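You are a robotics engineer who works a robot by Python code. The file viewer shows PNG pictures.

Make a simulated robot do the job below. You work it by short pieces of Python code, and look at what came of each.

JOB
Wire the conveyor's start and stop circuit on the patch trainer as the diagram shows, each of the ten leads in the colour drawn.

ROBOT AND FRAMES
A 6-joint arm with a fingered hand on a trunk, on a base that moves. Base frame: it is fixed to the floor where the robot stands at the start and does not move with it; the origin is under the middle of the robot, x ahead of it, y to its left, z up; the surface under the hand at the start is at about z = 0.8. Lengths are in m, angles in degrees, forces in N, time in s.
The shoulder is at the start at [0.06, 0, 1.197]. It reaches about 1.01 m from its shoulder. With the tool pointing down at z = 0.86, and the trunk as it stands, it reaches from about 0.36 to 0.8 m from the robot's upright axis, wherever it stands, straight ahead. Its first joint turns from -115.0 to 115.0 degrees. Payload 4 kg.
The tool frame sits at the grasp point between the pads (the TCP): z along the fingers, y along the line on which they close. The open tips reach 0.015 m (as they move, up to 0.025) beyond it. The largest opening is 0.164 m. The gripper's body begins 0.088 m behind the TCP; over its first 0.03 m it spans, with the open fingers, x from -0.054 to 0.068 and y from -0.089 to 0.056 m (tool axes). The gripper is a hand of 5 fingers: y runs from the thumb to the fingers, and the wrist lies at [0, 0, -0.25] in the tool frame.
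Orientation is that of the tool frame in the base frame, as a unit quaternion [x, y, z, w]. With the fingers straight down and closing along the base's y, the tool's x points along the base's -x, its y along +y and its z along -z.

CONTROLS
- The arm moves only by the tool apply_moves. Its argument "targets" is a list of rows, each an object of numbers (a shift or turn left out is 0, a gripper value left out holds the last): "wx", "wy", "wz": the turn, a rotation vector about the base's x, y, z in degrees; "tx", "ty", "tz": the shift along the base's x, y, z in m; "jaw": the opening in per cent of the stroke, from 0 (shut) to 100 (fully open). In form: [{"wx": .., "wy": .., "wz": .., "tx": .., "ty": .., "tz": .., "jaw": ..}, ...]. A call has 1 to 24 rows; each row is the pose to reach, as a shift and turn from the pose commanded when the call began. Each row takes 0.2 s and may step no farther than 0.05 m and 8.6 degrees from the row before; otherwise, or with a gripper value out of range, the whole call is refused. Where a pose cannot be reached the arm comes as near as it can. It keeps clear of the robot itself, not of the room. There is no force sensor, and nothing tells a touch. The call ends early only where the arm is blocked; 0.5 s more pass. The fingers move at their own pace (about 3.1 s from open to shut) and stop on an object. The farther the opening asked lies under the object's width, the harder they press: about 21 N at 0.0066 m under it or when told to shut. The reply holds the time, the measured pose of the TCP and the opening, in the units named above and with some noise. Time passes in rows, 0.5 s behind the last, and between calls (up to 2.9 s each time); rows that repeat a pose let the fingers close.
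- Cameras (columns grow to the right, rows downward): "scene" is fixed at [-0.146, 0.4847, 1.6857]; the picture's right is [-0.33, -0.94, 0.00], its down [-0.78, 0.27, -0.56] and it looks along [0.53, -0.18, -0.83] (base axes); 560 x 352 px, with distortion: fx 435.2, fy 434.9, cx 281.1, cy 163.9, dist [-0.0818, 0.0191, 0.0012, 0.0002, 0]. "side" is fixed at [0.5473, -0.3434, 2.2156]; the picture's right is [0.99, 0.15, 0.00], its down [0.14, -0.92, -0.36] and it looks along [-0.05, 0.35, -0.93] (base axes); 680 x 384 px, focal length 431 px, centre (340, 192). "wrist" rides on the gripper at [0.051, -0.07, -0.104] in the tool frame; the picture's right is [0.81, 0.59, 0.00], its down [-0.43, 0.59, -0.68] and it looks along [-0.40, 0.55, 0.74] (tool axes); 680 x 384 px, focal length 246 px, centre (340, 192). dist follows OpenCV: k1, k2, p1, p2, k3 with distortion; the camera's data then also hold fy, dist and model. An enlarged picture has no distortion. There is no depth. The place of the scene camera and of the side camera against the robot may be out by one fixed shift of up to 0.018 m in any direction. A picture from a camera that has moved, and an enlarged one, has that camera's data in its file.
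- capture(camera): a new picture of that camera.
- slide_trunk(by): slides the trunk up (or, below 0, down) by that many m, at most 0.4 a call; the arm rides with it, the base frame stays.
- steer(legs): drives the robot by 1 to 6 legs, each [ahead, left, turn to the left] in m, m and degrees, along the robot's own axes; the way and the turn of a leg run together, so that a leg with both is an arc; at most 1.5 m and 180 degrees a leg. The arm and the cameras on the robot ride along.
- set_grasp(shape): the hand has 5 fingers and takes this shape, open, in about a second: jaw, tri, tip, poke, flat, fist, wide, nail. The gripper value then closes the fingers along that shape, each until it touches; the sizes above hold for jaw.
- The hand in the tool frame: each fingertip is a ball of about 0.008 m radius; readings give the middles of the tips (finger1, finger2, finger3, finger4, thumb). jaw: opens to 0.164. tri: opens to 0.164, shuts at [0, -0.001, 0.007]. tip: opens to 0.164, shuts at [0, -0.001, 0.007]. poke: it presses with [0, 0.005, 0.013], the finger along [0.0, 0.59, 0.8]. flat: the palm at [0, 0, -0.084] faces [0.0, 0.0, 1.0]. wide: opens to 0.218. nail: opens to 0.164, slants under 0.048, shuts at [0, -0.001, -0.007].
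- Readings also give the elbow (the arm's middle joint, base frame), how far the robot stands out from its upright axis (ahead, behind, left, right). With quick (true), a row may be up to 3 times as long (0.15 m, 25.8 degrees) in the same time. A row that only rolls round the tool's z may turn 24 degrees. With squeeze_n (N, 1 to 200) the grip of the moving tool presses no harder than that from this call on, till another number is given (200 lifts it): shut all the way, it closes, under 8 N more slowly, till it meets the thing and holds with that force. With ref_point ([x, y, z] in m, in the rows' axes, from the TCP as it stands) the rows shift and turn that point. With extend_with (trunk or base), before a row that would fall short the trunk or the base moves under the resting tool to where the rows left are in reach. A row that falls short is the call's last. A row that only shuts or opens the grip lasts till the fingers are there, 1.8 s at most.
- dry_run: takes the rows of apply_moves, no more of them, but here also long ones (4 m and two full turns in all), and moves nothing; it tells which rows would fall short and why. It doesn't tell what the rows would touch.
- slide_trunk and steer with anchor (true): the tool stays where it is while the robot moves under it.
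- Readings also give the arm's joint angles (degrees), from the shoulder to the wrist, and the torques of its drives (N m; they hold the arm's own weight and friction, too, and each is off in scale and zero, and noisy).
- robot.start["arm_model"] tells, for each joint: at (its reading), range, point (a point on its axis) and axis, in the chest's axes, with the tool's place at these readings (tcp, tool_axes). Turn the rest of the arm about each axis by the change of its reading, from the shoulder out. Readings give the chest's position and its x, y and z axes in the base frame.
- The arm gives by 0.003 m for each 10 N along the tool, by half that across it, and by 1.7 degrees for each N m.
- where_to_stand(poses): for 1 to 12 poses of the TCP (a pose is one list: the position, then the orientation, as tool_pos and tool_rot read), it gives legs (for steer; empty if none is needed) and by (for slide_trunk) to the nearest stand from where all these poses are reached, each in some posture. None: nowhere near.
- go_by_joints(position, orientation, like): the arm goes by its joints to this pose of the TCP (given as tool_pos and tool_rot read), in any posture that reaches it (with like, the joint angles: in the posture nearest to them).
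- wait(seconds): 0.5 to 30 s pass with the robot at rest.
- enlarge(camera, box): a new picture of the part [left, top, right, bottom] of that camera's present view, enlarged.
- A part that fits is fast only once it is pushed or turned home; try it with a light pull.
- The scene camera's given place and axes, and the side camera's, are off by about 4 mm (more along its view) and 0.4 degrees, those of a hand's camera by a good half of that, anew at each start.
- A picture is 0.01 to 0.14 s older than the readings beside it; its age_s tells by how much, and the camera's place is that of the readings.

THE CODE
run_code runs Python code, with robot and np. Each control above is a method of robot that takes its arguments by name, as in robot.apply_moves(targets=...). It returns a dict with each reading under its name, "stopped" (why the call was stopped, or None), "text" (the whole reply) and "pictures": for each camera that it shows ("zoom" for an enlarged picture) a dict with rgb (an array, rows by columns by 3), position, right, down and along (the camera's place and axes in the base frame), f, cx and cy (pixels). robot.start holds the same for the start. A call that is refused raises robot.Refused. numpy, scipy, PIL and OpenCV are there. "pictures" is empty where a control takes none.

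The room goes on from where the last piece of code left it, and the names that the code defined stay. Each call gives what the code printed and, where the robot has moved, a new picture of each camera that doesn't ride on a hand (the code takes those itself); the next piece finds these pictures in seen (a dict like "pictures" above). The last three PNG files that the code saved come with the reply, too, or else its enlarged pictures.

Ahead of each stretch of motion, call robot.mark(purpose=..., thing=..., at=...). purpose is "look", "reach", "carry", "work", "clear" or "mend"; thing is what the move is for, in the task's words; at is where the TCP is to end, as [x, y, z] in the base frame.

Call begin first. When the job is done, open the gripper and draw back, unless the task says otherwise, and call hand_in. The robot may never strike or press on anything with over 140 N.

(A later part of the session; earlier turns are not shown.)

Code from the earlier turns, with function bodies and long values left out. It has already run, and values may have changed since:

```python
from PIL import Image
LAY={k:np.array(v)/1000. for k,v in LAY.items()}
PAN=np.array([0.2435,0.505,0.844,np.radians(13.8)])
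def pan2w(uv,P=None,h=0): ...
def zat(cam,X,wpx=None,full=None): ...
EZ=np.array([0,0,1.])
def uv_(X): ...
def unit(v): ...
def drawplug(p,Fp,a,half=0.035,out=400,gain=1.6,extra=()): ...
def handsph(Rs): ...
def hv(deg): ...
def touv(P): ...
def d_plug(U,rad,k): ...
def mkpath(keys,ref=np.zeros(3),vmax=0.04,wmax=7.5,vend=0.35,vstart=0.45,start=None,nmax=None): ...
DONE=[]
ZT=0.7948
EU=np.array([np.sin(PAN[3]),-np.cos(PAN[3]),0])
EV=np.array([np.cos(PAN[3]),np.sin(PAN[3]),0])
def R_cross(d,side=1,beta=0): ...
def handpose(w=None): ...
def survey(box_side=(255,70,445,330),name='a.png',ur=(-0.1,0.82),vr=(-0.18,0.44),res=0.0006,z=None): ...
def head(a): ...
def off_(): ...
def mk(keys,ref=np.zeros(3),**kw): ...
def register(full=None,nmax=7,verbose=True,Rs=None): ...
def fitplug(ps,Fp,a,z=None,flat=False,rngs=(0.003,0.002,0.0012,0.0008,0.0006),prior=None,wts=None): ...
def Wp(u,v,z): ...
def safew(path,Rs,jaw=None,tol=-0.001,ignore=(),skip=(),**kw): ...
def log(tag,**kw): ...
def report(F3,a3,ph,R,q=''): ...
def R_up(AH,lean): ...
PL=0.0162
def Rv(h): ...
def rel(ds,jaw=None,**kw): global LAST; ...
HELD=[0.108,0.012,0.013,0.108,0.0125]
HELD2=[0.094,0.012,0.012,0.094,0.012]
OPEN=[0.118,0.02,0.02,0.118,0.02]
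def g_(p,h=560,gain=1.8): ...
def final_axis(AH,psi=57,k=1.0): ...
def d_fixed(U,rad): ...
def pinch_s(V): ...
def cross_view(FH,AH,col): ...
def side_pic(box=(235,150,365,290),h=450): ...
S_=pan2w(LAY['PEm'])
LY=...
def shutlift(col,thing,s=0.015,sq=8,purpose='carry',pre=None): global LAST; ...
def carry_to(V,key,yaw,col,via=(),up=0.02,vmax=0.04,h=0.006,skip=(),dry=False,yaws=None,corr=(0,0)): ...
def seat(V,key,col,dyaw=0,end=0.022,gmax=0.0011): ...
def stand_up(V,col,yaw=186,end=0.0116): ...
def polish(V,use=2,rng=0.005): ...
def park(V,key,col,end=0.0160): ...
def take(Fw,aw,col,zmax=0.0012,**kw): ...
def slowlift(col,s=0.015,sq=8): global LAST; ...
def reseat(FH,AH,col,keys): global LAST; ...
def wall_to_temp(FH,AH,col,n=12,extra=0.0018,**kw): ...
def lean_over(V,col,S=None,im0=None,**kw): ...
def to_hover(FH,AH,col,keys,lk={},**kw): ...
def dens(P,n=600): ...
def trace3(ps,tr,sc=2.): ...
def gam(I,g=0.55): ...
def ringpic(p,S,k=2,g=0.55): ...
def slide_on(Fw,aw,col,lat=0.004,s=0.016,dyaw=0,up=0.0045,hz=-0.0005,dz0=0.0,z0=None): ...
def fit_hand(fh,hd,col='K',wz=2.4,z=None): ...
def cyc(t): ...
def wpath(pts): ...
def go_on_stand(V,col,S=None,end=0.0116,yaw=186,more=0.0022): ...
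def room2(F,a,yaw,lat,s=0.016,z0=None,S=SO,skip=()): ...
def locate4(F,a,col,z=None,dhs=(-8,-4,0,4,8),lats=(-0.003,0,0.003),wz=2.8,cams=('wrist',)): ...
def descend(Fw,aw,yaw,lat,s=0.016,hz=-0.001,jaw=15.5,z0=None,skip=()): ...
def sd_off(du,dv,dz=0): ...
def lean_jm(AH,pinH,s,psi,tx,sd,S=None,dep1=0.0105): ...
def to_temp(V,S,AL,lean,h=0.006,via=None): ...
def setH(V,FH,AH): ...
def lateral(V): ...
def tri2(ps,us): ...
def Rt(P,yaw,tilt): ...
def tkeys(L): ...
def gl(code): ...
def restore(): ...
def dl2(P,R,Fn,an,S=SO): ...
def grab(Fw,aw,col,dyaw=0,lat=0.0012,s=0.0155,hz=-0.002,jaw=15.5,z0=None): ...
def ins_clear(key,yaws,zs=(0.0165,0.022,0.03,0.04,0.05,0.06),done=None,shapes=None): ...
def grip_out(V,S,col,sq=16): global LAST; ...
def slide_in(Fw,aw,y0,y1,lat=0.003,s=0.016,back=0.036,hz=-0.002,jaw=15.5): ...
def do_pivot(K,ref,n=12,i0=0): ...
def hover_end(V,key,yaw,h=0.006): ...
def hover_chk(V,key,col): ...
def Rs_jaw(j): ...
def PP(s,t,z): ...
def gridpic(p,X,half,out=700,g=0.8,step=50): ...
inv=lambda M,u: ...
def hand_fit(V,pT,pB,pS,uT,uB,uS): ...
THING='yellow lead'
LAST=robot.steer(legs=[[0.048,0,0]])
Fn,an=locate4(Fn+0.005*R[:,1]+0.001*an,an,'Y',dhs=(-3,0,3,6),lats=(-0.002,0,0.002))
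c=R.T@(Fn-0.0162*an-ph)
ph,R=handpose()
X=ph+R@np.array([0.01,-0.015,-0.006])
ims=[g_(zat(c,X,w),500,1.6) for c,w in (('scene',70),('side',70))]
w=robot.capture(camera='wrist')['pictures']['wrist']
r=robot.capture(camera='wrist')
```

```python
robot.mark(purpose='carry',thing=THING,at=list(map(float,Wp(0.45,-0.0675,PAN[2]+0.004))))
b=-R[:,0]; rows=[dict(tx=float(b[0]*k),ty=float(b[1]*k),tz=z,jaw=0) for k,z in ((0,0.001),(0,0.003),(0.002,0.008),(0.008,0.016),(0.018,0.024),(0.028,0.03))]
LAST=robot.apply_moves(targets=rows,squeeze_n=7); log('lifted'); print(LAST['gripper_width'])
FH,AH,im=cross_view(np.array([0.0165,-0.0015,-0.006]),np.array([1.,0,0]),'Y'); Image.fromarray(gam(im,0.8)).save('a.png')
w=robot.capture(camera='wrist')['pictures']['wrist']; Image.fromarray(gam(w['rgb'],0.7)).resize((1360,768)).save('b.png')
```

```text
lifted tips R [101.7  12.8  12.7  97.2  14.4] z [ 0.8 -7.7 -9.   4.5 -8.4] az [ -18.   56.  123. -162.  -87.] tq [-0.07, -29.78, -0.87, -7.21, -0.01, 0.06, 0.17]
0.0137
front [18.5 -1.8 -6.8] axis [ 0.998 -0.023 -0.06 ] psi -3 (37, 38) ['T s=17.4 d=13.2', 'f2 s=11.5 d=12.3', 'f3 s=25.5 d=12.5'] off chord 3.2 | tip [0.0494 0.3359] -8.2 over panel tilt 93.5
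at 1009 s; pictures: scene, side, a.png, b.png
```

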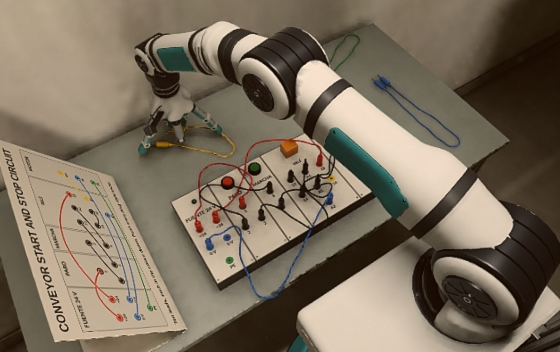

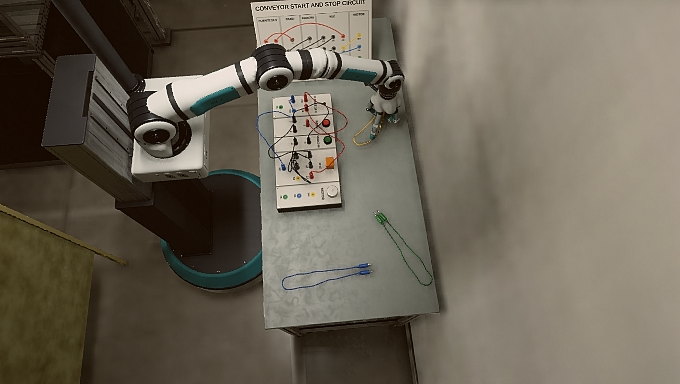

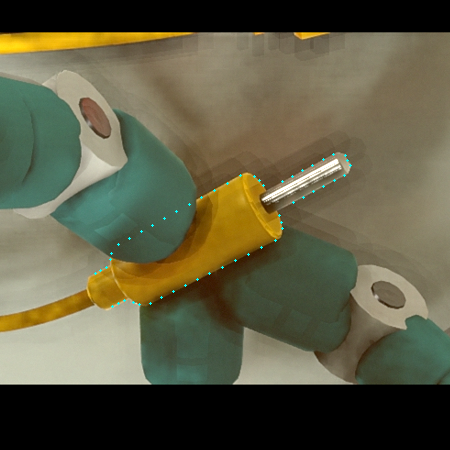

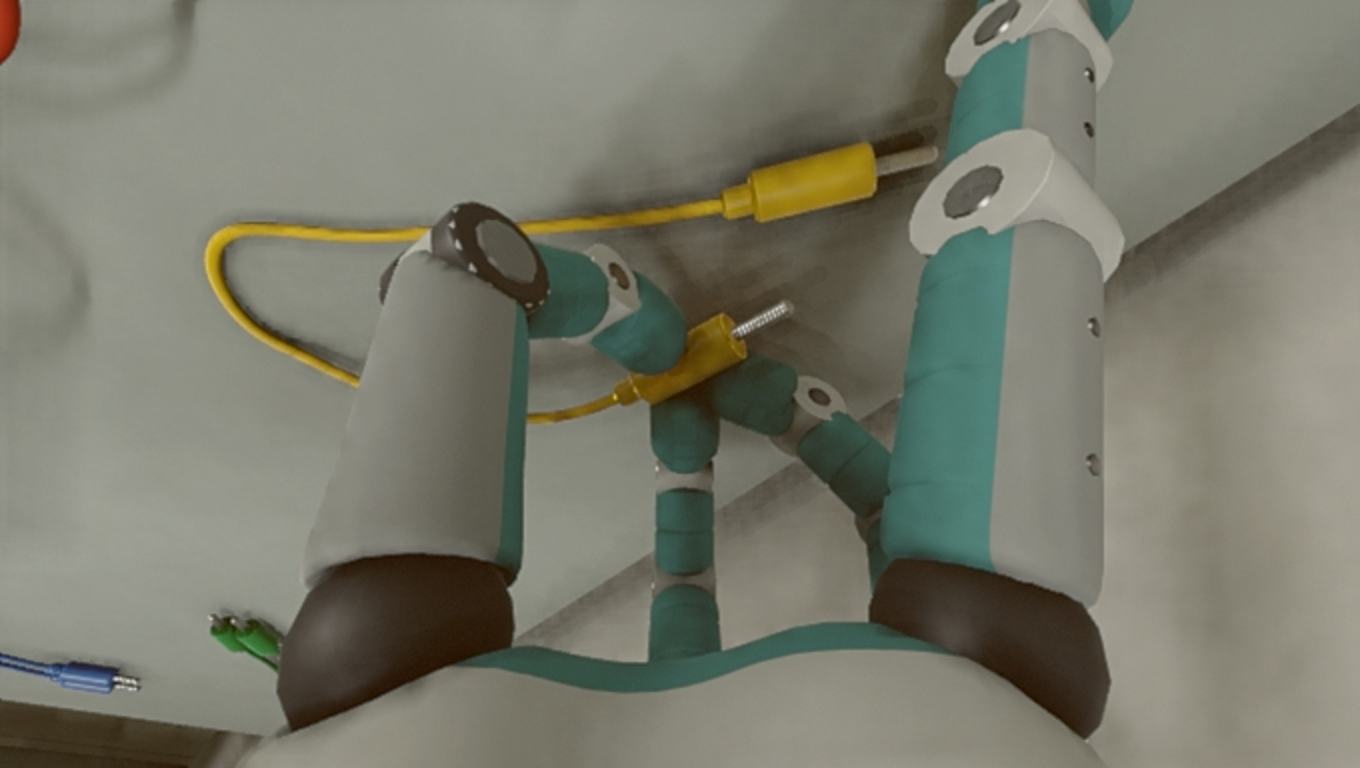

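```python
B=uv_(np.r_[LAST['robot x, y, heading'][:2],0]); print(np.round(B,4))
cases={'a':(np.array([7.8,-0.4,5.9])/1000,unit([0.703,0.059,0.709])),'b':(np.array([6.5,0,5.5])/1000,unit([0.60,0.04,0.80]))}
def lean_clear(FH,AH,psi,tx,done,S=None,dep1=0.0105):
    S=S_ if S is None else S; Vt=dict(FH=FH,AH=AH); s=pinch_s(Vt); pinH=FH-s*AH; AL=final_axis(AH,psi); l0=head(R_up(AL,190)[:,0])%360; Ri=R_up(AL,190+tx-l0); w={}; a0_=Ri@AH
    for a,dep in ((a0_,-0.008),(a0_,0.003),(-EZ,0.004),(-EZ,dep1)):
        p=S-(s+PL-dep)*a-Ri@pinH
        if dep<0: p=p+0.005*EZ-0.004*EU-0.005*EV
        for Rs in (HELD,HELD2):
            Sp=handsph(Rs); U=touv(Sp[:,:3]@Ri.T+p); o=d_fixed(U,Sp[:,3])
            for k in done: o[k]=d_plug(U,Sp[:,3],k)
            for k,v in o.items(): w[k]=min(w.get(k,9),v.min())
    return {k:round(v*1000) for k,v in w.items() if v<0.008},pinH,s
for nm,(fh,ah) in cases.items():
  for psi in (62,66):
    for tx in (205,212,220,228,236,245):
        w,pinH,s=lean_clear(fh,ah,psi,tx,DONE+['24','M+','M-'])
        print(nm,psi,tx,w,[round(lean_jm(ah,pinH,s,psi,tx,sd_off(0.25-B[0]+du,v-B[1]))) for du,v in ((0,-0.47),(0,-0.485),(0,-0.5),(0,-0.515),(-0.05,-0.485))])
```

```text
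[ 0.2485 -0.4221  0.    ]
a 62 205 {'panel': 6, 'table': 3, 'M-': -1} [5, 7, 9, 12, 8]
a 62 212 {'panel': 6, 'table': 3, 'M-': -1} [3, 5, 8, 10, 7]
a 62 220 {'panel': 6, 'table': 3, 'M-': 2} [1, 3, 6, 8, 5]
a 62 228 {'panel': 6, 'table': 3, 'M-': 5} [0, 2, 4, 7, 4]
a 62 236 {'panel': 6, 'table': 3} [-1, 1, 3, 6, 3]
a 62 245 {'panel': 6, 'table': 3} [-2, 0, 3, 5, 3]
a 66 205 {'panel': 7, 'table': 8, 'M-': -1} [5, 7, 10, 12, 9]
a 66 212 {'panel': 7, 'table': 8, 'M-': -2} [3, 6, 8, 11, 8]
a 66 220 {'panel': 7, 'table': 8, 'M-': -1} [2, 4, 7, 9, 6]
a 66 228 {'panel': 7, 'table': 8, 'M-': 2} [1, 3, 6, 8, 6]
a 66 236 {'panel': 7, 'table': 8, 'M-': 7} [0, 3, 5, 7, 5]
a 66 245 {'panel': 7, 'table': 8} [0, 2, 5, 7, 6]
b 62 205 {'panel': 4, 'table': 3, 'M-': -3} [5, 7, 10, 12, 8]
b 62 212 {'panel': 4, 'table': 3, 'M-': 0} [3, 5, 8, 10, 7]
b 62 220 {'panel': 4, 'table': 3, 'M-': 3} [1, 4, 6, 8, 5]
b 62 228 {'panel': 4, 'table': 3, 'M-': 7} [0, 2, 4, 7, 4]
b 62 236 {'panel': 4, 'table': 3} [-2, 1, 3, 5, 3]
b 62 245 {'panel': 4, 'table': 3} [-2, 0, 2, 5, 3]
b 66 205 {'panel': 5, 'table': 7, 'M-': -4} [5, 8, 10, 12, 9]
b 66 212 {'panel': 5, 'table': 7, 'M-': -2} [4, 6, 8, 11, 8]
b 66 220 {'panel': 5, 'table': 7, 'M-': 0} [2, 4, 7, 9, 6]
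b 66 228 {'panel': 5, 'table': 7, 'M-': 4} [1, 3, 6, 8, 6]
b 66 236 {'panel': 5, 'table': 7} [0, 3, 5, 7, 5]
b 66 245 {'panel': 5, 'table': 7} [0, 2, 4, 7, 5]
at 1009 s; pictures: none, as the robot has not moved
```

```python
def windows(key,done,zs=(0.0165,0.022,0.03,0.04,0.05),step=3,thr=2):
    S=pan2w(LAY[key]); out=[]
    for y in range(0,360,step):
        m=[]
        for Rs in (HELD2,OPEN):
            Sp=handsph(Rs); w=9
            for z in zs:
                U=touv(Sp[:,:3]@Rv(y).T+S+z*EZ); o=d_fixed(U,Sp[:,3]); o.pop('panel'); o.pop('table')
                for k in done:
                    if k!=key: o[k]=d_plug(U,Sp[:,3],k)
                w=min(w,min(v.min() for v in o.values()))
            m.append(w*1000)
        if min(m)>thr: out.append((y,int(min(m))))
    print(key,[d for d in done if d not in DONE],out)
windows('24',DONE); windows('24',DONE+['M+']); windows('M+',DONE); windows('M+',DONE+['24']); windows('M-',DONE+['24','M+']); windows('0Vr',DONE,thr=0); windows('PEf',DONE+['0Vr']); windows('PEm',DONE+['24','M+','M-'])
ims=[g_(zat(c,Wp(0.31,0.0,PAN[2]+0.03),w),450,1.4) for c,w in (('scene',110),('side',90))]; Image.fromarray(np.hstack(ims)).save('a.png')
```

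```text
24 [] [(57, 4), (60, 3), (63, 2), (117, 2), (120, 2), (333, 2), (336, 2)]
24 ['M+'] [(57, 4), (60, 3), (63, 2), (117, 2), (120, 2), (333, 2), (336, 2)]
M+ [] [(6, 2), (9, 2), (27, 2), (30, 6), (54, 5), (57, 3), (105, 4), (108, 7), (111, 6), (150, 2), (153, 2), (171, 2), (174, 6), (198, 5), (201, 4), (204, 3), (207, 2), (210, 2), (249, 4), (252, 7), (255, 10), (258, 13), (261, 15), (264, 12), (267, 8), (270, 5), (273, 3), (321, 4), (324, 7), (327, 6)]
M+ ['24'] [(6, 2), (9, 2), (27, 2), (30, 6), (105, 4), (108, 7), (111, 6), (150, 2), (153, 2), (171, 2), (174, 6), (210, 2), (249, 4), (252, 7), (255, 10), (258, 10), (261, 8), (264, 6), (267, 5), (270, 5), (273, 3), (321, 4), (324, 7), (327, 6)]
M- ['24', 'M+'] [(27, 2), (30, 6), (54, 5), (57, 2), (105, 4), (108, 7), (111, 6), (114, 4), (171, 2), (174, 6), (249, 4), (252, 7), (255, 10), (258, 10), (261, 8), (264, 7), (267, 6), (270, 5), (273, 2), (321, 4), (324, 7), (327, 6), (330, 4)]
0Vr [] [(27, 0), (165, 1), (168, 3), (171, 1), (330, 0)]
PEf ['0Vr'] [(42, 3), (45, 5), (48, 3), (72, 3), (96, 3), (99, 5), (102, 3), (138, 2), (141, 4), (144, 5), (147, 4), (150, 2), (210, 2), (258, 3), (261, 5), (264, 3), (288, 3), (312, 3), (315, 5), (318, 3), (354, 2)]
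PEm ['24', 'M+', 'M-'] [(27, 2), (30, 6), (33, 10), (36, 11), (39, 12), (42, 10), (45, 8), (48, 7), (51, 6), (54, 5), (57, 5), (60, 2), (84, 2), (87, 7), (90, 12), (93, 11), (96, 5), (171, 2), (174, 6), (177, 10), (180, 11), (183, 10), (186, 8), (189, 6), (192, 3), (240, 3), (243, 6), (246, 8), (249, 10), (252, 11), (255, 12), (258, 10), (261, 8), (264, 7), (267, 6), (270, 5), (273, 5), (276, 2), (300, 2), (303, 7), (306, 12), (309, 11), (312, 5)]
at 1009 s; pictures: a.png
```

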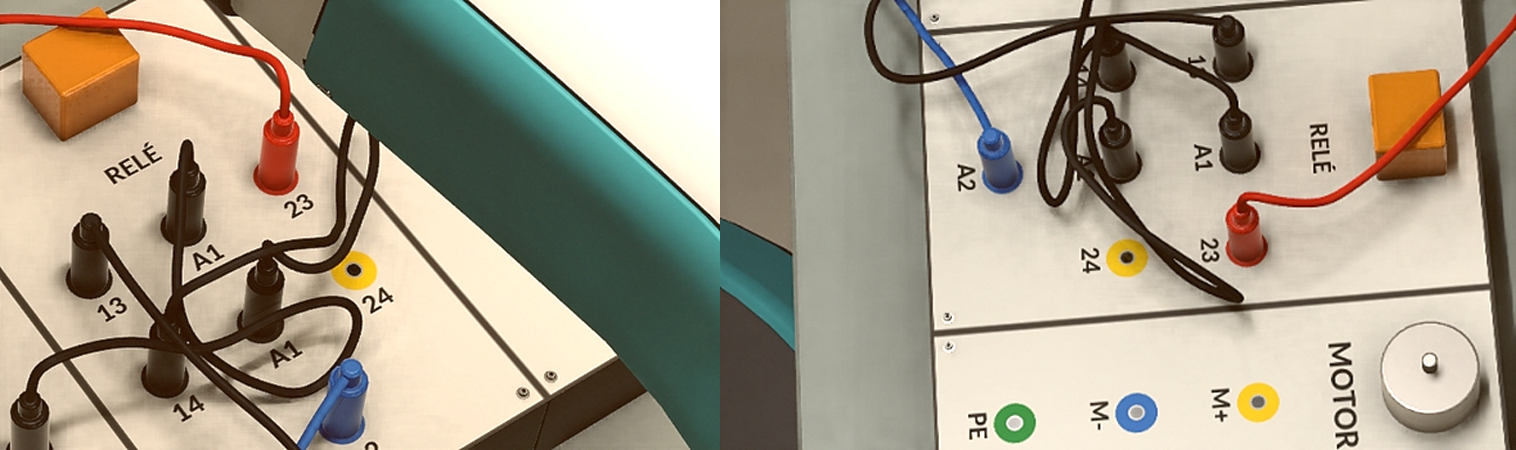

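```python
LY.pop('Y1',None); LY.pop('Y2',None)
LAST=robot.steer(legs=[[-0.069,0,0]]); print(LAST['stopped'],LAST['clock'],np.round(uv_(np.r_[LAST['robot x, y, heading'][:2],0]),4),LAST['gripper_width'])
def trap(n,na=6):
    w=np.minimum(1,np.minimum((np.arange(n)+0.5)/na,(n-np.arange(n)-0.5)/na)); return np.cumsum(w)/w.sum()
o_=off_(); u0=uv_(handpose()[0]); print(np.round(u0,3))
p1=mk(tkeys([(u0[0]+0.003,u0[1],0.12,167,2),(u0[0]+0.005,u0[1],0.27,168,12),(u0[0]+0.01,u0[1]-0.003,0.395,170,24)]),vmax=0.04,wmax=8,vend=0.35,vstart=0.4)
A=np.array([u0[0]+0.01,u0[1]-0.003,0.395,170,24]); Bq=np.array([0.542,0.2,0.395,180,24])
p2=[(P-o_,R) for P,R in tkeys([A+(Bq-A)*t+np.array([0,0,0.02*np.sin(np.pi*t),0,0]) for t in trap(18)])]
lay=tkeys([(0.54,0.198,0.366,180,22),(0.524,0.183,0.35,180,20),(0.495,0.155,0.315,180,16),(0.468,0.11,0.265,181,10),(0.47,0.04,0.205,182,4)])+[(Wp(0.495,-0.03,ZT+0.135),R_cross(hv(182),1,5)),(Wp(0.5,-0.058,ZT+0.09),R_cross(hv(182),1,9))]
p3=mkpath([(P-o_,R) for P,R in lay],vmax=0.035,wmax=8,vend=0.4,vstart=0.25,start=p2[-1])
if safew(p1+p2+p3,HELD2,jaw=0,squeeze_n=8):
    FH,AH,im=cross_view(FH,AH,'Y'); Image.fromarray(gam(im,0.8)).save('b.png'); Image.fromarray(side_pic((235,150,420,290),600)).save('a.png')
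```

```text
None 1010.8 [ 0.2507 -0.4912  0.    ] 0.0134
[0.083 0.262 0.825]
rows 45 joint margin 22 chest 0.179 step 5 min q5 22 end [ 30.  31. 123. -20.  22. -14.] {'panel': 20}
t 1021.8 err mm [-1.9  0.6 -0.8] deg 0.29 width 0.013 q [29.4, 29.9, 0.0, 123.7, -20.0, 22.7, -13.2]
front [18.4 -1.4 -5.1] axis [ 1.    -0.016 -0.013] psi -1 (35, 35) ['T s=17.4 d=13.8', 'f2 s=10.4 d=11.9', 'f3 s=25.2 d=12.0'] off chord 3.9 | tip [ 0.4636 -0.0609] 44.4 over panel tilt 81.8
at 1022 s; pictures: scene, side, b.png, a.png
```

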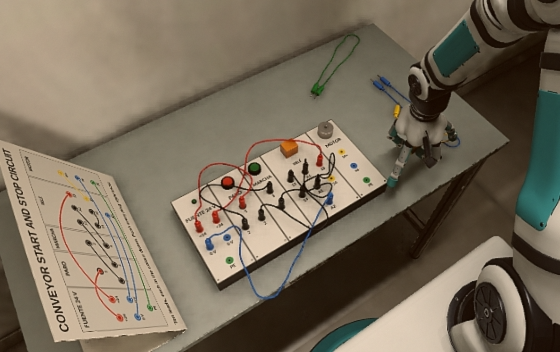

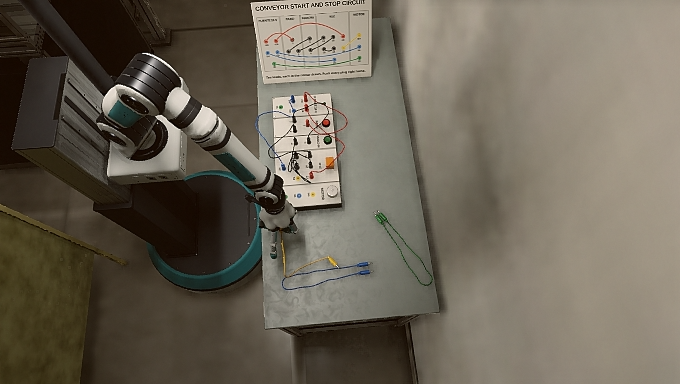

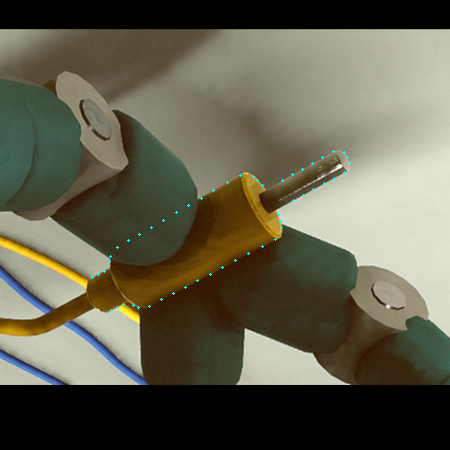

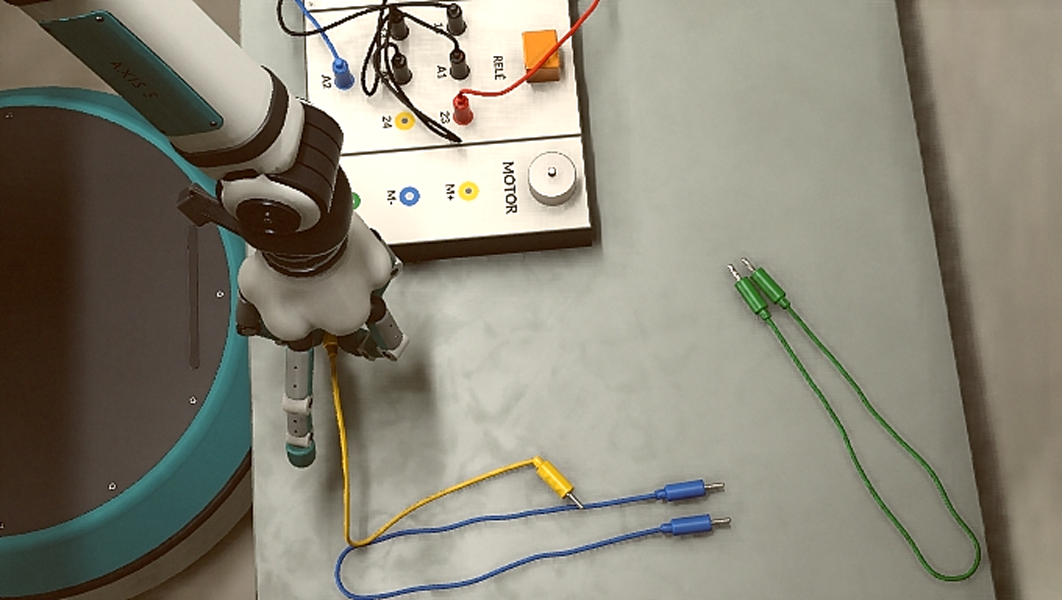

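```python
def reseat2(FH,AH,col,keys,s=0.016):
    global LAST
    P=Wp(0.391,-0.059,PAN[2]+0.0012); Rr=R_cross(hv(184),1,0); robot.mark(purpose='carry',thing=THING+': seat the plug deeper in the fingers',at=list(map(float,P)))
    ks=[(Wp(u,v,z),R_cross(hv(h),1,b)) for u,v,z,h,b in keys]+[(P+0.022*EZ+0.008*EU,Rr),(P+0.007*EZ,Rr)]
    if not safew(mk(ks,vmax=0.04,wmax=8.4,vend=0.2),HELD2,jaw=0): raise RuntimeError('path not run')
    x,_=register(); ph,R=handpose(); d=(P-(ph+x[:3])); print(np.round(d*1000,1)); e=d-0.0022*EZ+(FH[0]-s+0.0005)*R[:,0]
    rel([d*0.55,d,d,e],jaw=[0,0,12.5,12.5],squeeze_n=4); ph,R=handpose(); print('hand over panel %.1f'%((ph[2]+x[2]-PAN[2])*1000))
    LAST=robot.apply_moves(targets=[{'jaw':0}],squeeze_n=3); log('shut'); print(LAST['gripper_width'])
    FH,AH,im=cross_view(np.array([s+0.0005,-0.0015,-0.0062]),np.array([1.,0,0]),col); Image.fromarray(im).save('c.png'); return FH,AH
FH,AH=reseat2(FH,AH,'Y',[(0.45,-0.059,PAN[2]+0.042,183,3)])
```

```text
rows 6 joint margin 20 chest 0.177 step 7 min q5 19 end [ 21.  33. 127.   0.  19. -25.] {'panel': 4}
t 1023.5 err mm [ 1.1 -0.1 -0.6] deg 0.30 width 0.0129 q [20.7, 32.7, 0.0, 127.6, -0.5, 19.7, -24.4]
no sockets seen
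[-0.3  0.1 -6.6]
t 1025.6 width 0.0205 
hand over panel -0.3
shut tips R [119.4  15.   10.8 116.6  15.5] z [-10.8  -7.1  -6.5  -8.8  -6.5] az [ -18.   55.  129. -162.  -89.] tq [0.58, -15.96, -1.14, -1.68, -0.1, 0.22, 0.03]
0.0127
front [14.9 -1.9 -6.6] axis [ 0.993 -0.012 -0.114] psi -7 (33, 38) ['T s=14.4 d=13.9', 'f2 s=6.4 d=14.1', 'f3 s=21.7 d=10.3'] off chord 2.0 | tip [ 0.3574 -0.0626] 9.6 over panel tilt 96.4
at 1026 s; pictures: scene, side, c.png
```

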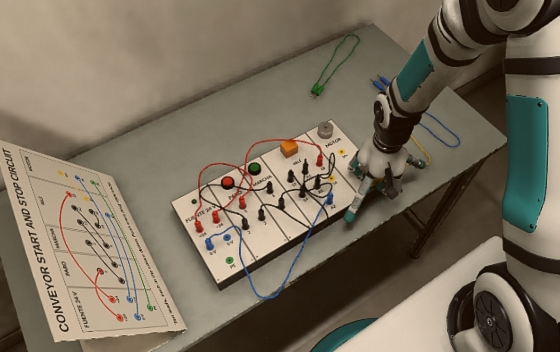

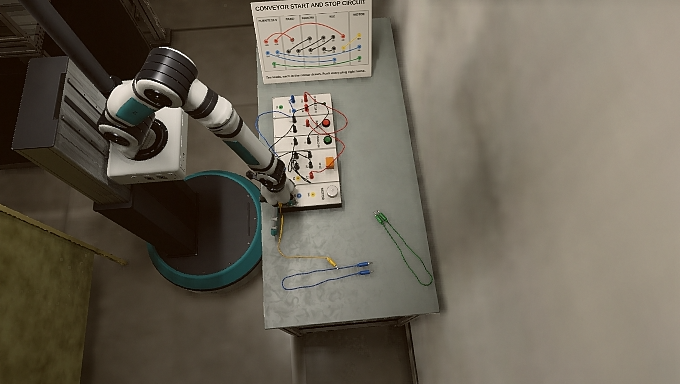

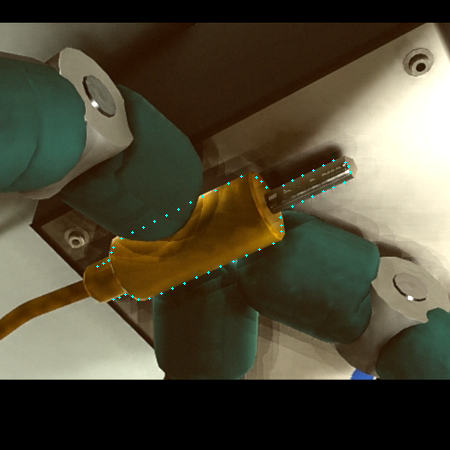

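```python
FH=FH+np.array([0.0006,0,0])
V=to_hover(FH,AH,'Y',[(0.395,-0.06,PAN[2]+0.014,184,1),(0.44,-0.068,PAN[2]+0.022,182,9)])
```

```text
rows 6 joint margin 18 chest 0.166 step 23 min q5 15 end [ 21.  36. 129. -63.  16.  41.] {'panel': 5, 'table': 2}
t 1028.0 err mm [2.1 1.7 0.6] deg 0.31 width 0.0117 q [20.7, 35.3, 0.0, 129.4, -62.3, 15.7, 39.7]
front [16.2 -1.4 -7.7] axis [ 0.998  0.005 -0.068] psi -4 (39, 40) ['T s=15.9 d=12.6', 'f2 s=8.6 d=12.9', 'f3 s=23.5 d=11.5'] off chord 1.4 | tip [ 0.4197 -0.0664] -4.4 over panel tilt 78.1
no sockets seen
tip [ 0.4197 -0.0664] 4.4 under the top
rows 9 joint margin 18 chest 0.169 step 8 min q5 15 end [ 23.  32. 128. -19.  17.  -6.] {'panel': 0, 'table': 1}
t 1030.3 err mm [ 0.3 -0.6 -1.7] deg 0.33 width 0.0101 q [23.4, 32.2, 0.0, 128.3, -19.1, 17.5, -5.3]
wrist tied to ['PEm', '24'] shift [-1.5 -0.6 -1.5] [ 0.02  0.01 -0.04] rms 0.2
front [8.6 0.7 8.3] axis [0.751 0.112 0.651] psi 41 (27, 27) ['T s=19.0 d=13.2', 'f2 s=11.5 d=14.9', 'f3 s=21.4 d=12.0'] off chord 3.7 | tip [ 0.4159 -0.0659] -10.7 over panel tilt 43.1
6.0 psi 62 tool x 201 jm 10 {'panel': 8, 'table': 8}
5.9 psi 62 tool x 197 jm 12 {'panel': 8, 'table': 8}
rows 9 joint margin 10 chest 0.137 step 19 min q5 17 end [  3.  31. 137. -87.  27.  61.] {'panel': 9, 'table': 22}
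t 1032.9 err mm [-2.1  0.5  0.8] deg 0.36 width 0.0102 q [2.6, 30.1, 0.0, 136.8, -85.7, 26.9, 59.4]
wrist tied to ['PEm'] shift [-0.1  0.1 -0.2] [0. 0. 0.] rms 0.0
front [9.4 0.7 9. ] axis [0.774 0.106 0.624] psi 39 (38, 39) ['T s=19.7 d=13.5', 'f2 s=12.9 d=14.0', 'f3 s=21.3 d=11.2'] off chord 4.8 | tip [ 0.3707 -0.0548] 4.4 over panel tilt 22.8
front [9.5 0.5 8.7] axis [0.779 0.101 0.618] psi 38 ((48, 56), 'axial 0.0 (10.2)') ['T s=19.5 d=13.4', 'f2 s=12.7 d=13.9', 'f3 s=21.2 d=11.2'] off chord 4.6 | tip [ 0.3705 -0.0552] 4.6 over panel tilt 23.1
at 1034 s; pictures: scene, side, b.png, a.png
```

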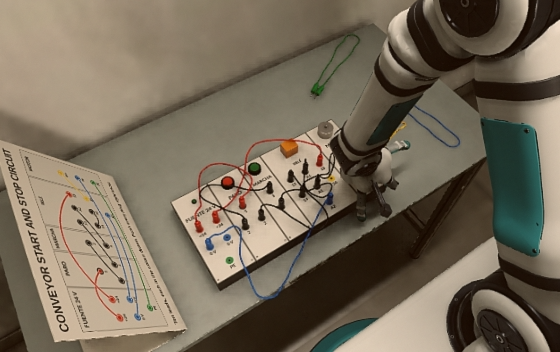

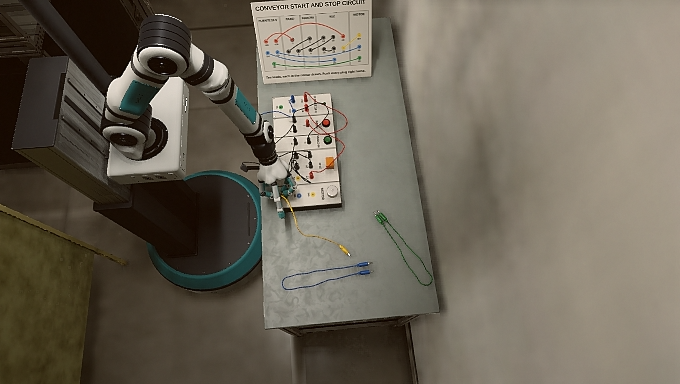

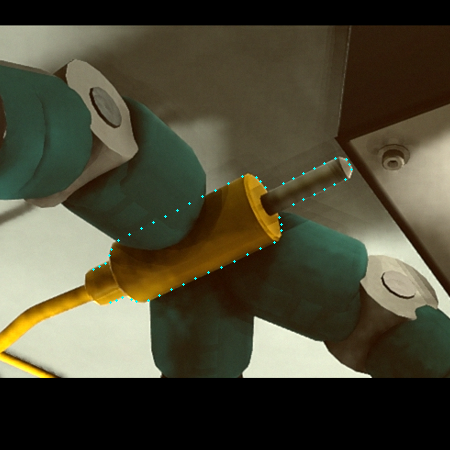

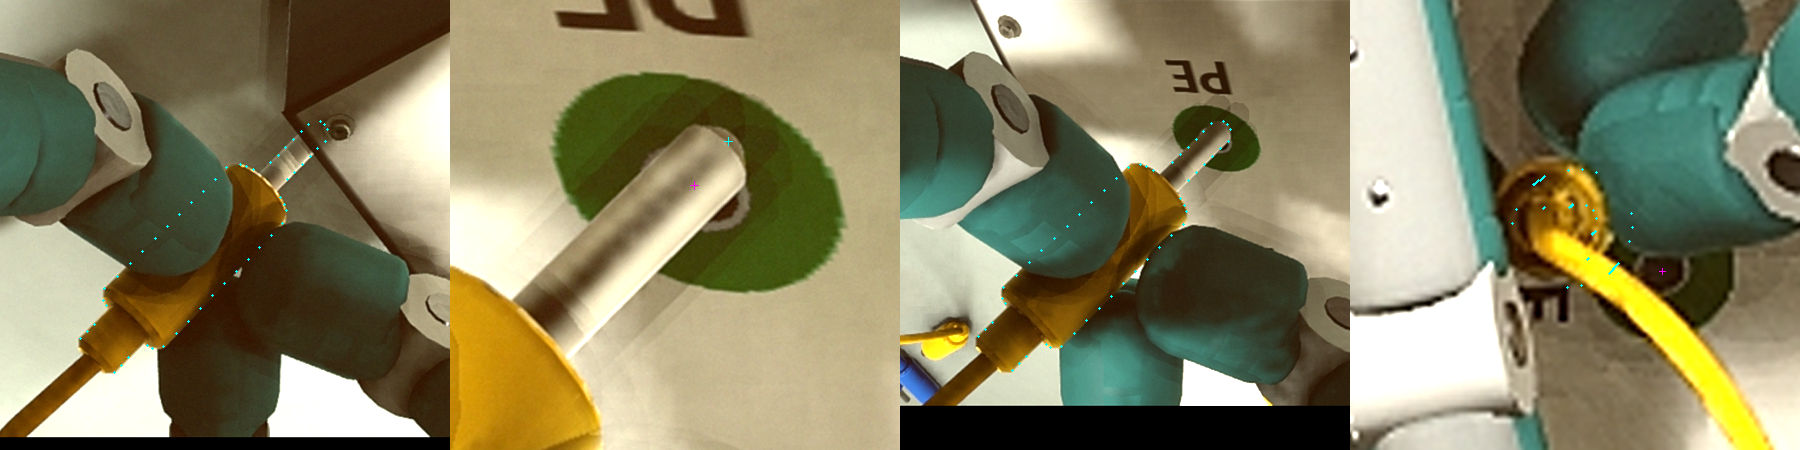

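```python
def along_ray(V,d):
    c=V['cam']; P=V['F']-0.02*V['a']; r=unit(P-c); F0=V['F']+d*r; a0_=V['a']
    pr=lambda f,b:np.r_[((f-0.02*b)-(F0-0.02*a0_))@r/0.0001,(b-a0_)/0.05]
    F,a,q=fitplug(V['L'][:1],F0,a0_,rngs=(0.0012,0.0008,0.0005,0.0004),prior=pr); V=dict(V); V.update(F=F,a=a,q=q); V['FH'],V['AH']=report(F,a,V['ph'],V['R'],q); return V
Vs=[along_ray(V,d) for d in (-0.002,-0.0035)]
Image.fromarray(np.hstack([np.hstack([drawplug(v['L'][0],v['F'],v['a'],0.036,450,2.0),drawplug(v['L'][1],v['F'],v['a'],0.02,450,2.0,extra=[S_])]) for v in Vs])).save('a.png')
```

```text
front [ 9.9 -0.3  7.4] axis [0.768 0.11  0.631] psi 39 (35, 37) ['T s=19.1 d=11.7', 'f2 s=12.2 d=13.4', 'f3 s=20.5 d=12.0'] off chord 3.2 | tip [ 0.37  -0.056] 5.6 over panel tilt 22.3
front [10.2 -1.   6.2] axis [0.764 0.114 0.635] psi 39 (32, 33) ['T s=18.6 d=10.6', 'f2 s=11.6 d=13.1', 'f3 s=19.8 d=12.7'] off chord 2.2 | tip [ 0.3695 -0.0569] 6.4 over panel tilt 22.0
at 1034 s; pictures: a.png
```

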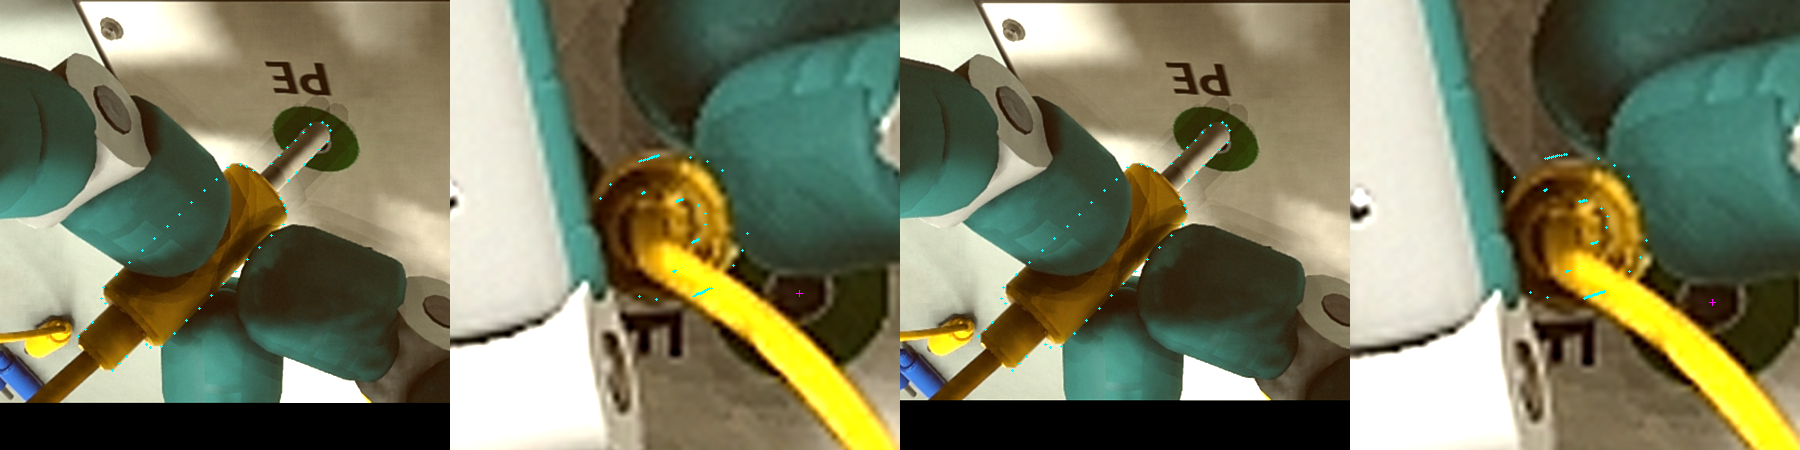

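```python
V,ok=stand_up(Vs[0],'Y'); print(ok)
```

```text
t 1035.3 width 0.0095 
wrist tied to ['PEm'] shift [-1.1  0.5 -1.8] [0.01 0.02 0.  ] rms 0.0
front [10.1 -0.4  7.3] axis [0.795 0.098 0.599] psi 37 (37, 37) ['T s=18.8 d=12.2', 'f2 s=11.2 d=15.1', 'f3 s=21.3 d=12.7'] off chord 4.4 | tip [ 0.3752 -0.0473] -2.6 over panel tilt 24.6
t 1038.3 width 0.007 
wrist tied to ['PEm', 'M+'] shift [-0.5  0.9 -0.3] [ 0.02 -0.03 -0.02] rms 0.2
front [ 3.5 -1.4 13.2] axis [0.413 0.035 0.91 ] psi 65 (22, 22) ['T s=19.8 d=11.2', 'f2 s=19.7 d=13.3', 'f3 s=21.9 d=13.2'] off chord 2.5 | tip [ 0.3765 -0.0469] -8.2 over panel tilt 4.5
rows 9 joint margin 12 chest 0.148 step 20 min q5 18 end [ 18.  31. 127.   0.  22. -25.] {'panel': 10, 'table': 15, 'A2': 28, 'A1l': 25}
t 1040.8 err mm [ 0.2  0.2 -0.8] deg 0.37 width 0.0238 q [18.1, 30.6, 0.0, 127.1, 0.3, 21.9, -24.6]
wrist tied to ['24', 'M+'] shift [-1.1 -0.6 -0.4] [-0.    0.02 -0.02] rms 0.1
front [-0.1  0.1 16.1] axis [ 0.045 -0.011  0.999] psi 87 (28, 30) ['T s=22.1 d=20.5', 'f2 s=21.7 d=20.7', 'f3 s=23.9 d=20.1'] off chord -5.5 | tip [ 0.3755 -0.0471] -8.8 over panel tilt 2.5
True
at 1041 s; pictures: scene, side, b.png, a.png
```

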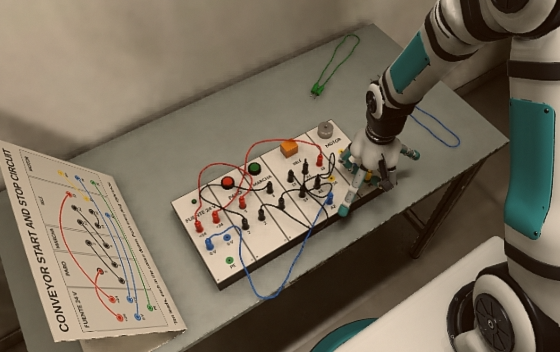

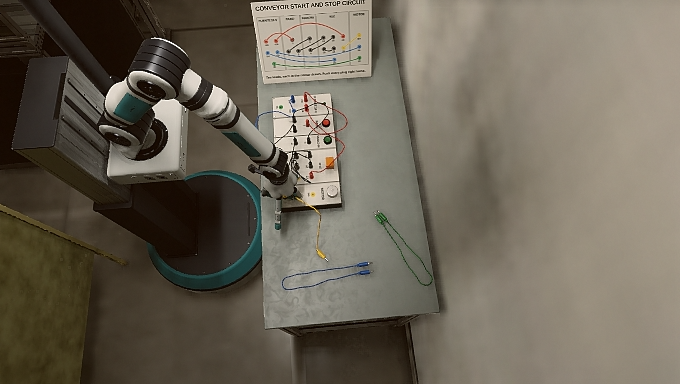

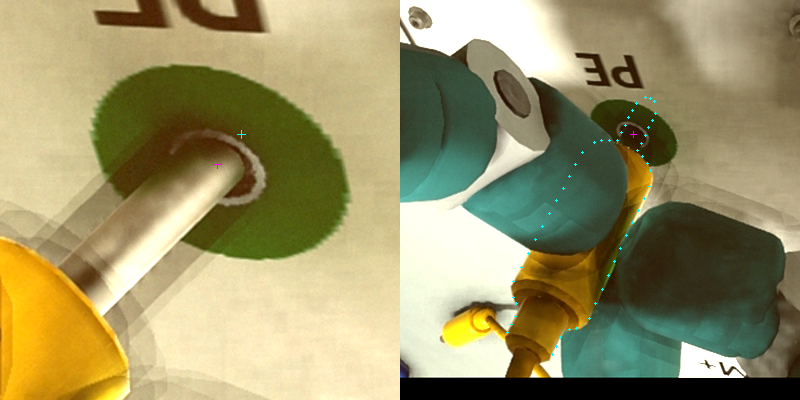

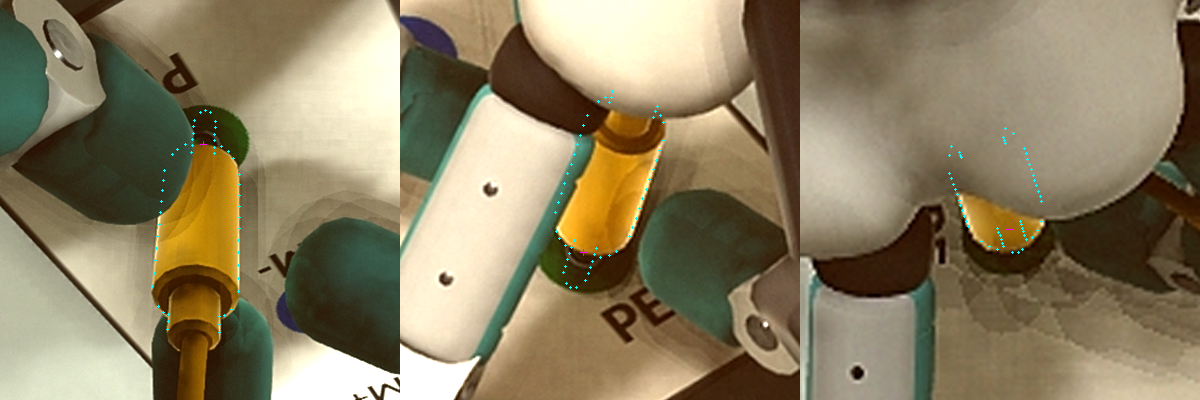

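```python
V=grip_out(V,S_,'Y')
if V['q'][0]>15:
    V=carry_to(V,'M+',199,'Y',via=[(0.378,-0.03,0.062),(0.378,0.025,0.066)],yaws=[189,197])
    Image.fromarray(side_pic((235,150,420,290),600)).save('b.png')
```

```text
centre [ 0.8 -1.   3.1]
shut 1042.8 0.0059
t 1043.9 width 0.0053 
wrist tied to ['PEm', '24'] shift [-1.9 -0.  -0.3] [ 0.03  0.01 -0.07] rms 0.3
front [ 1.3  0.8 18.3] axis [0.024 0.004 1.   ] psi 89 ((32, 32), 'axial 0.0 4.0') ['T s=24.9 d=10.8', 'f2 s=24.9 d=10.9', 'f3 s=25.1 d=12.6'] off chord -3.7 | tip [ 0.3764 -0.0457] 8.1 over panel tilt 1.4
front [ 1.3  0.8 18.3] axis [0.024 0.004 1.   ] psi 89 ((32, 32), 'axial 0.0 4.0') ['T s=24.9 d=10.8', 'f2 s=24.9 d=10.9', 'f3 s=25.1 d=12.6'] off chord -3.7 | tip [ 0.3764 -0.0457] 8.1 over panel tilt 1.4
rows 6 joint margin 21 chest 0.177 step 6 min q5 27 end [ 15.  37. 110.   0.  32. -34.] {'motor': 27, 'panel': 27, 'A2': 18, 'A1l': 18}
t 1046.4 err mm [ 0.7  1.  -0.2] deg 0.33 width 0.0053 q [14.9, 36.5, 0.0, 110.6, 0.5, 33.0, -34.2]
wrist tied to ['M-', '24', 'M+'] shift [ 0.1 -0.7  0.5] [-0.    0.   -0.04] rms 0.1
front [ 0.9  1.2 18.4] axis [0.022 0.007 1.   ] psi 89 ((32, 32), 'axial -0.0 4.4') ['T s=25.1 d=11.1', 'f2 s=25.0 d=10.9', 'f3 s=25.2 d=12.1'] off chord -3.4 | tip [0.3748 0.0472] 6.2 over panel tilt 1.6
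tip off the hole [-1.1  0.1  6.2]
at 1047 s; pictures: scene, side, a.png, b.png
```

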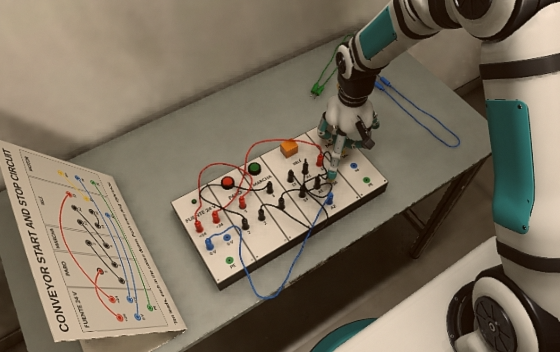

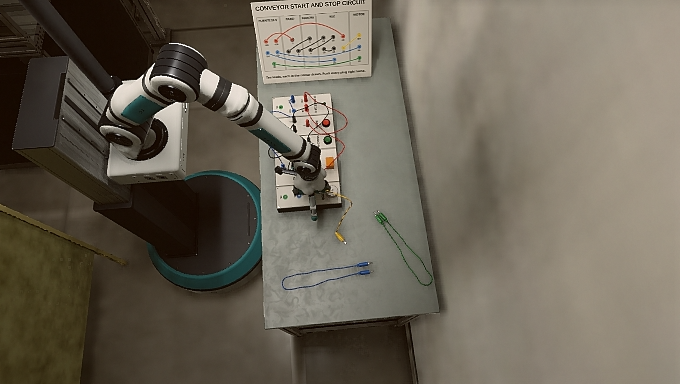

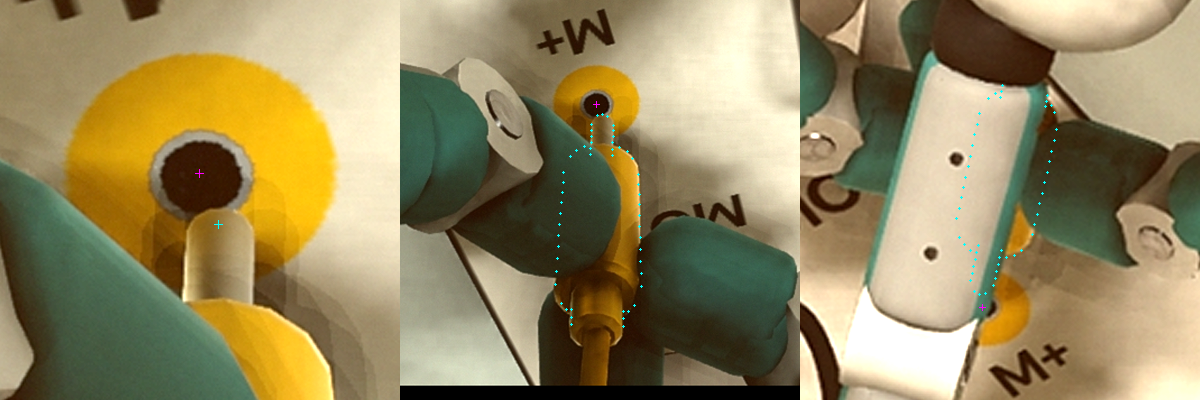

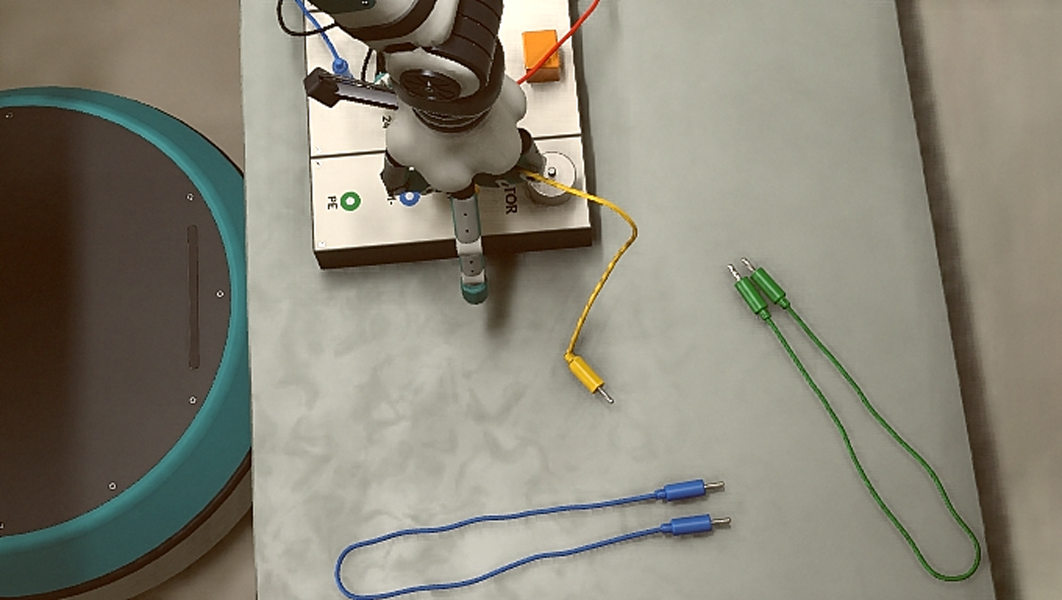

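```python
V=seat(V,'M+','Y',end=0.025)
ts=survey(name='c.png')
```

```text
t 1049.4 width 0.0061 
wrist tied to ['M-', '24'] shift [-0.6 -0.2 -0.2] [ 0.    0.01 -0.02] rms 0.1
front [ 0.9  0.9 16.1] axis [0.006 0.003 1.   ] psi 90 (20, 20) ['T s=22.7 d=10.9', 'f2 s=23.9 d=11.8', 'f3 s=22.8 d=12.5'] off chord -3.8 | tip [0.3759 0.0471] -15.8 over panel tilt 0.7
gap under the body 0.4 mm, hand over panel 16.5
[-0.59, -12.41, -0.39, -1.92, -0.03, -0.68, 0.11]
arm gave 6.9 mm
t 1051.4 width 0.0246
at 1054 s; pictures: scene, side, a.png, b.png, c.png
```

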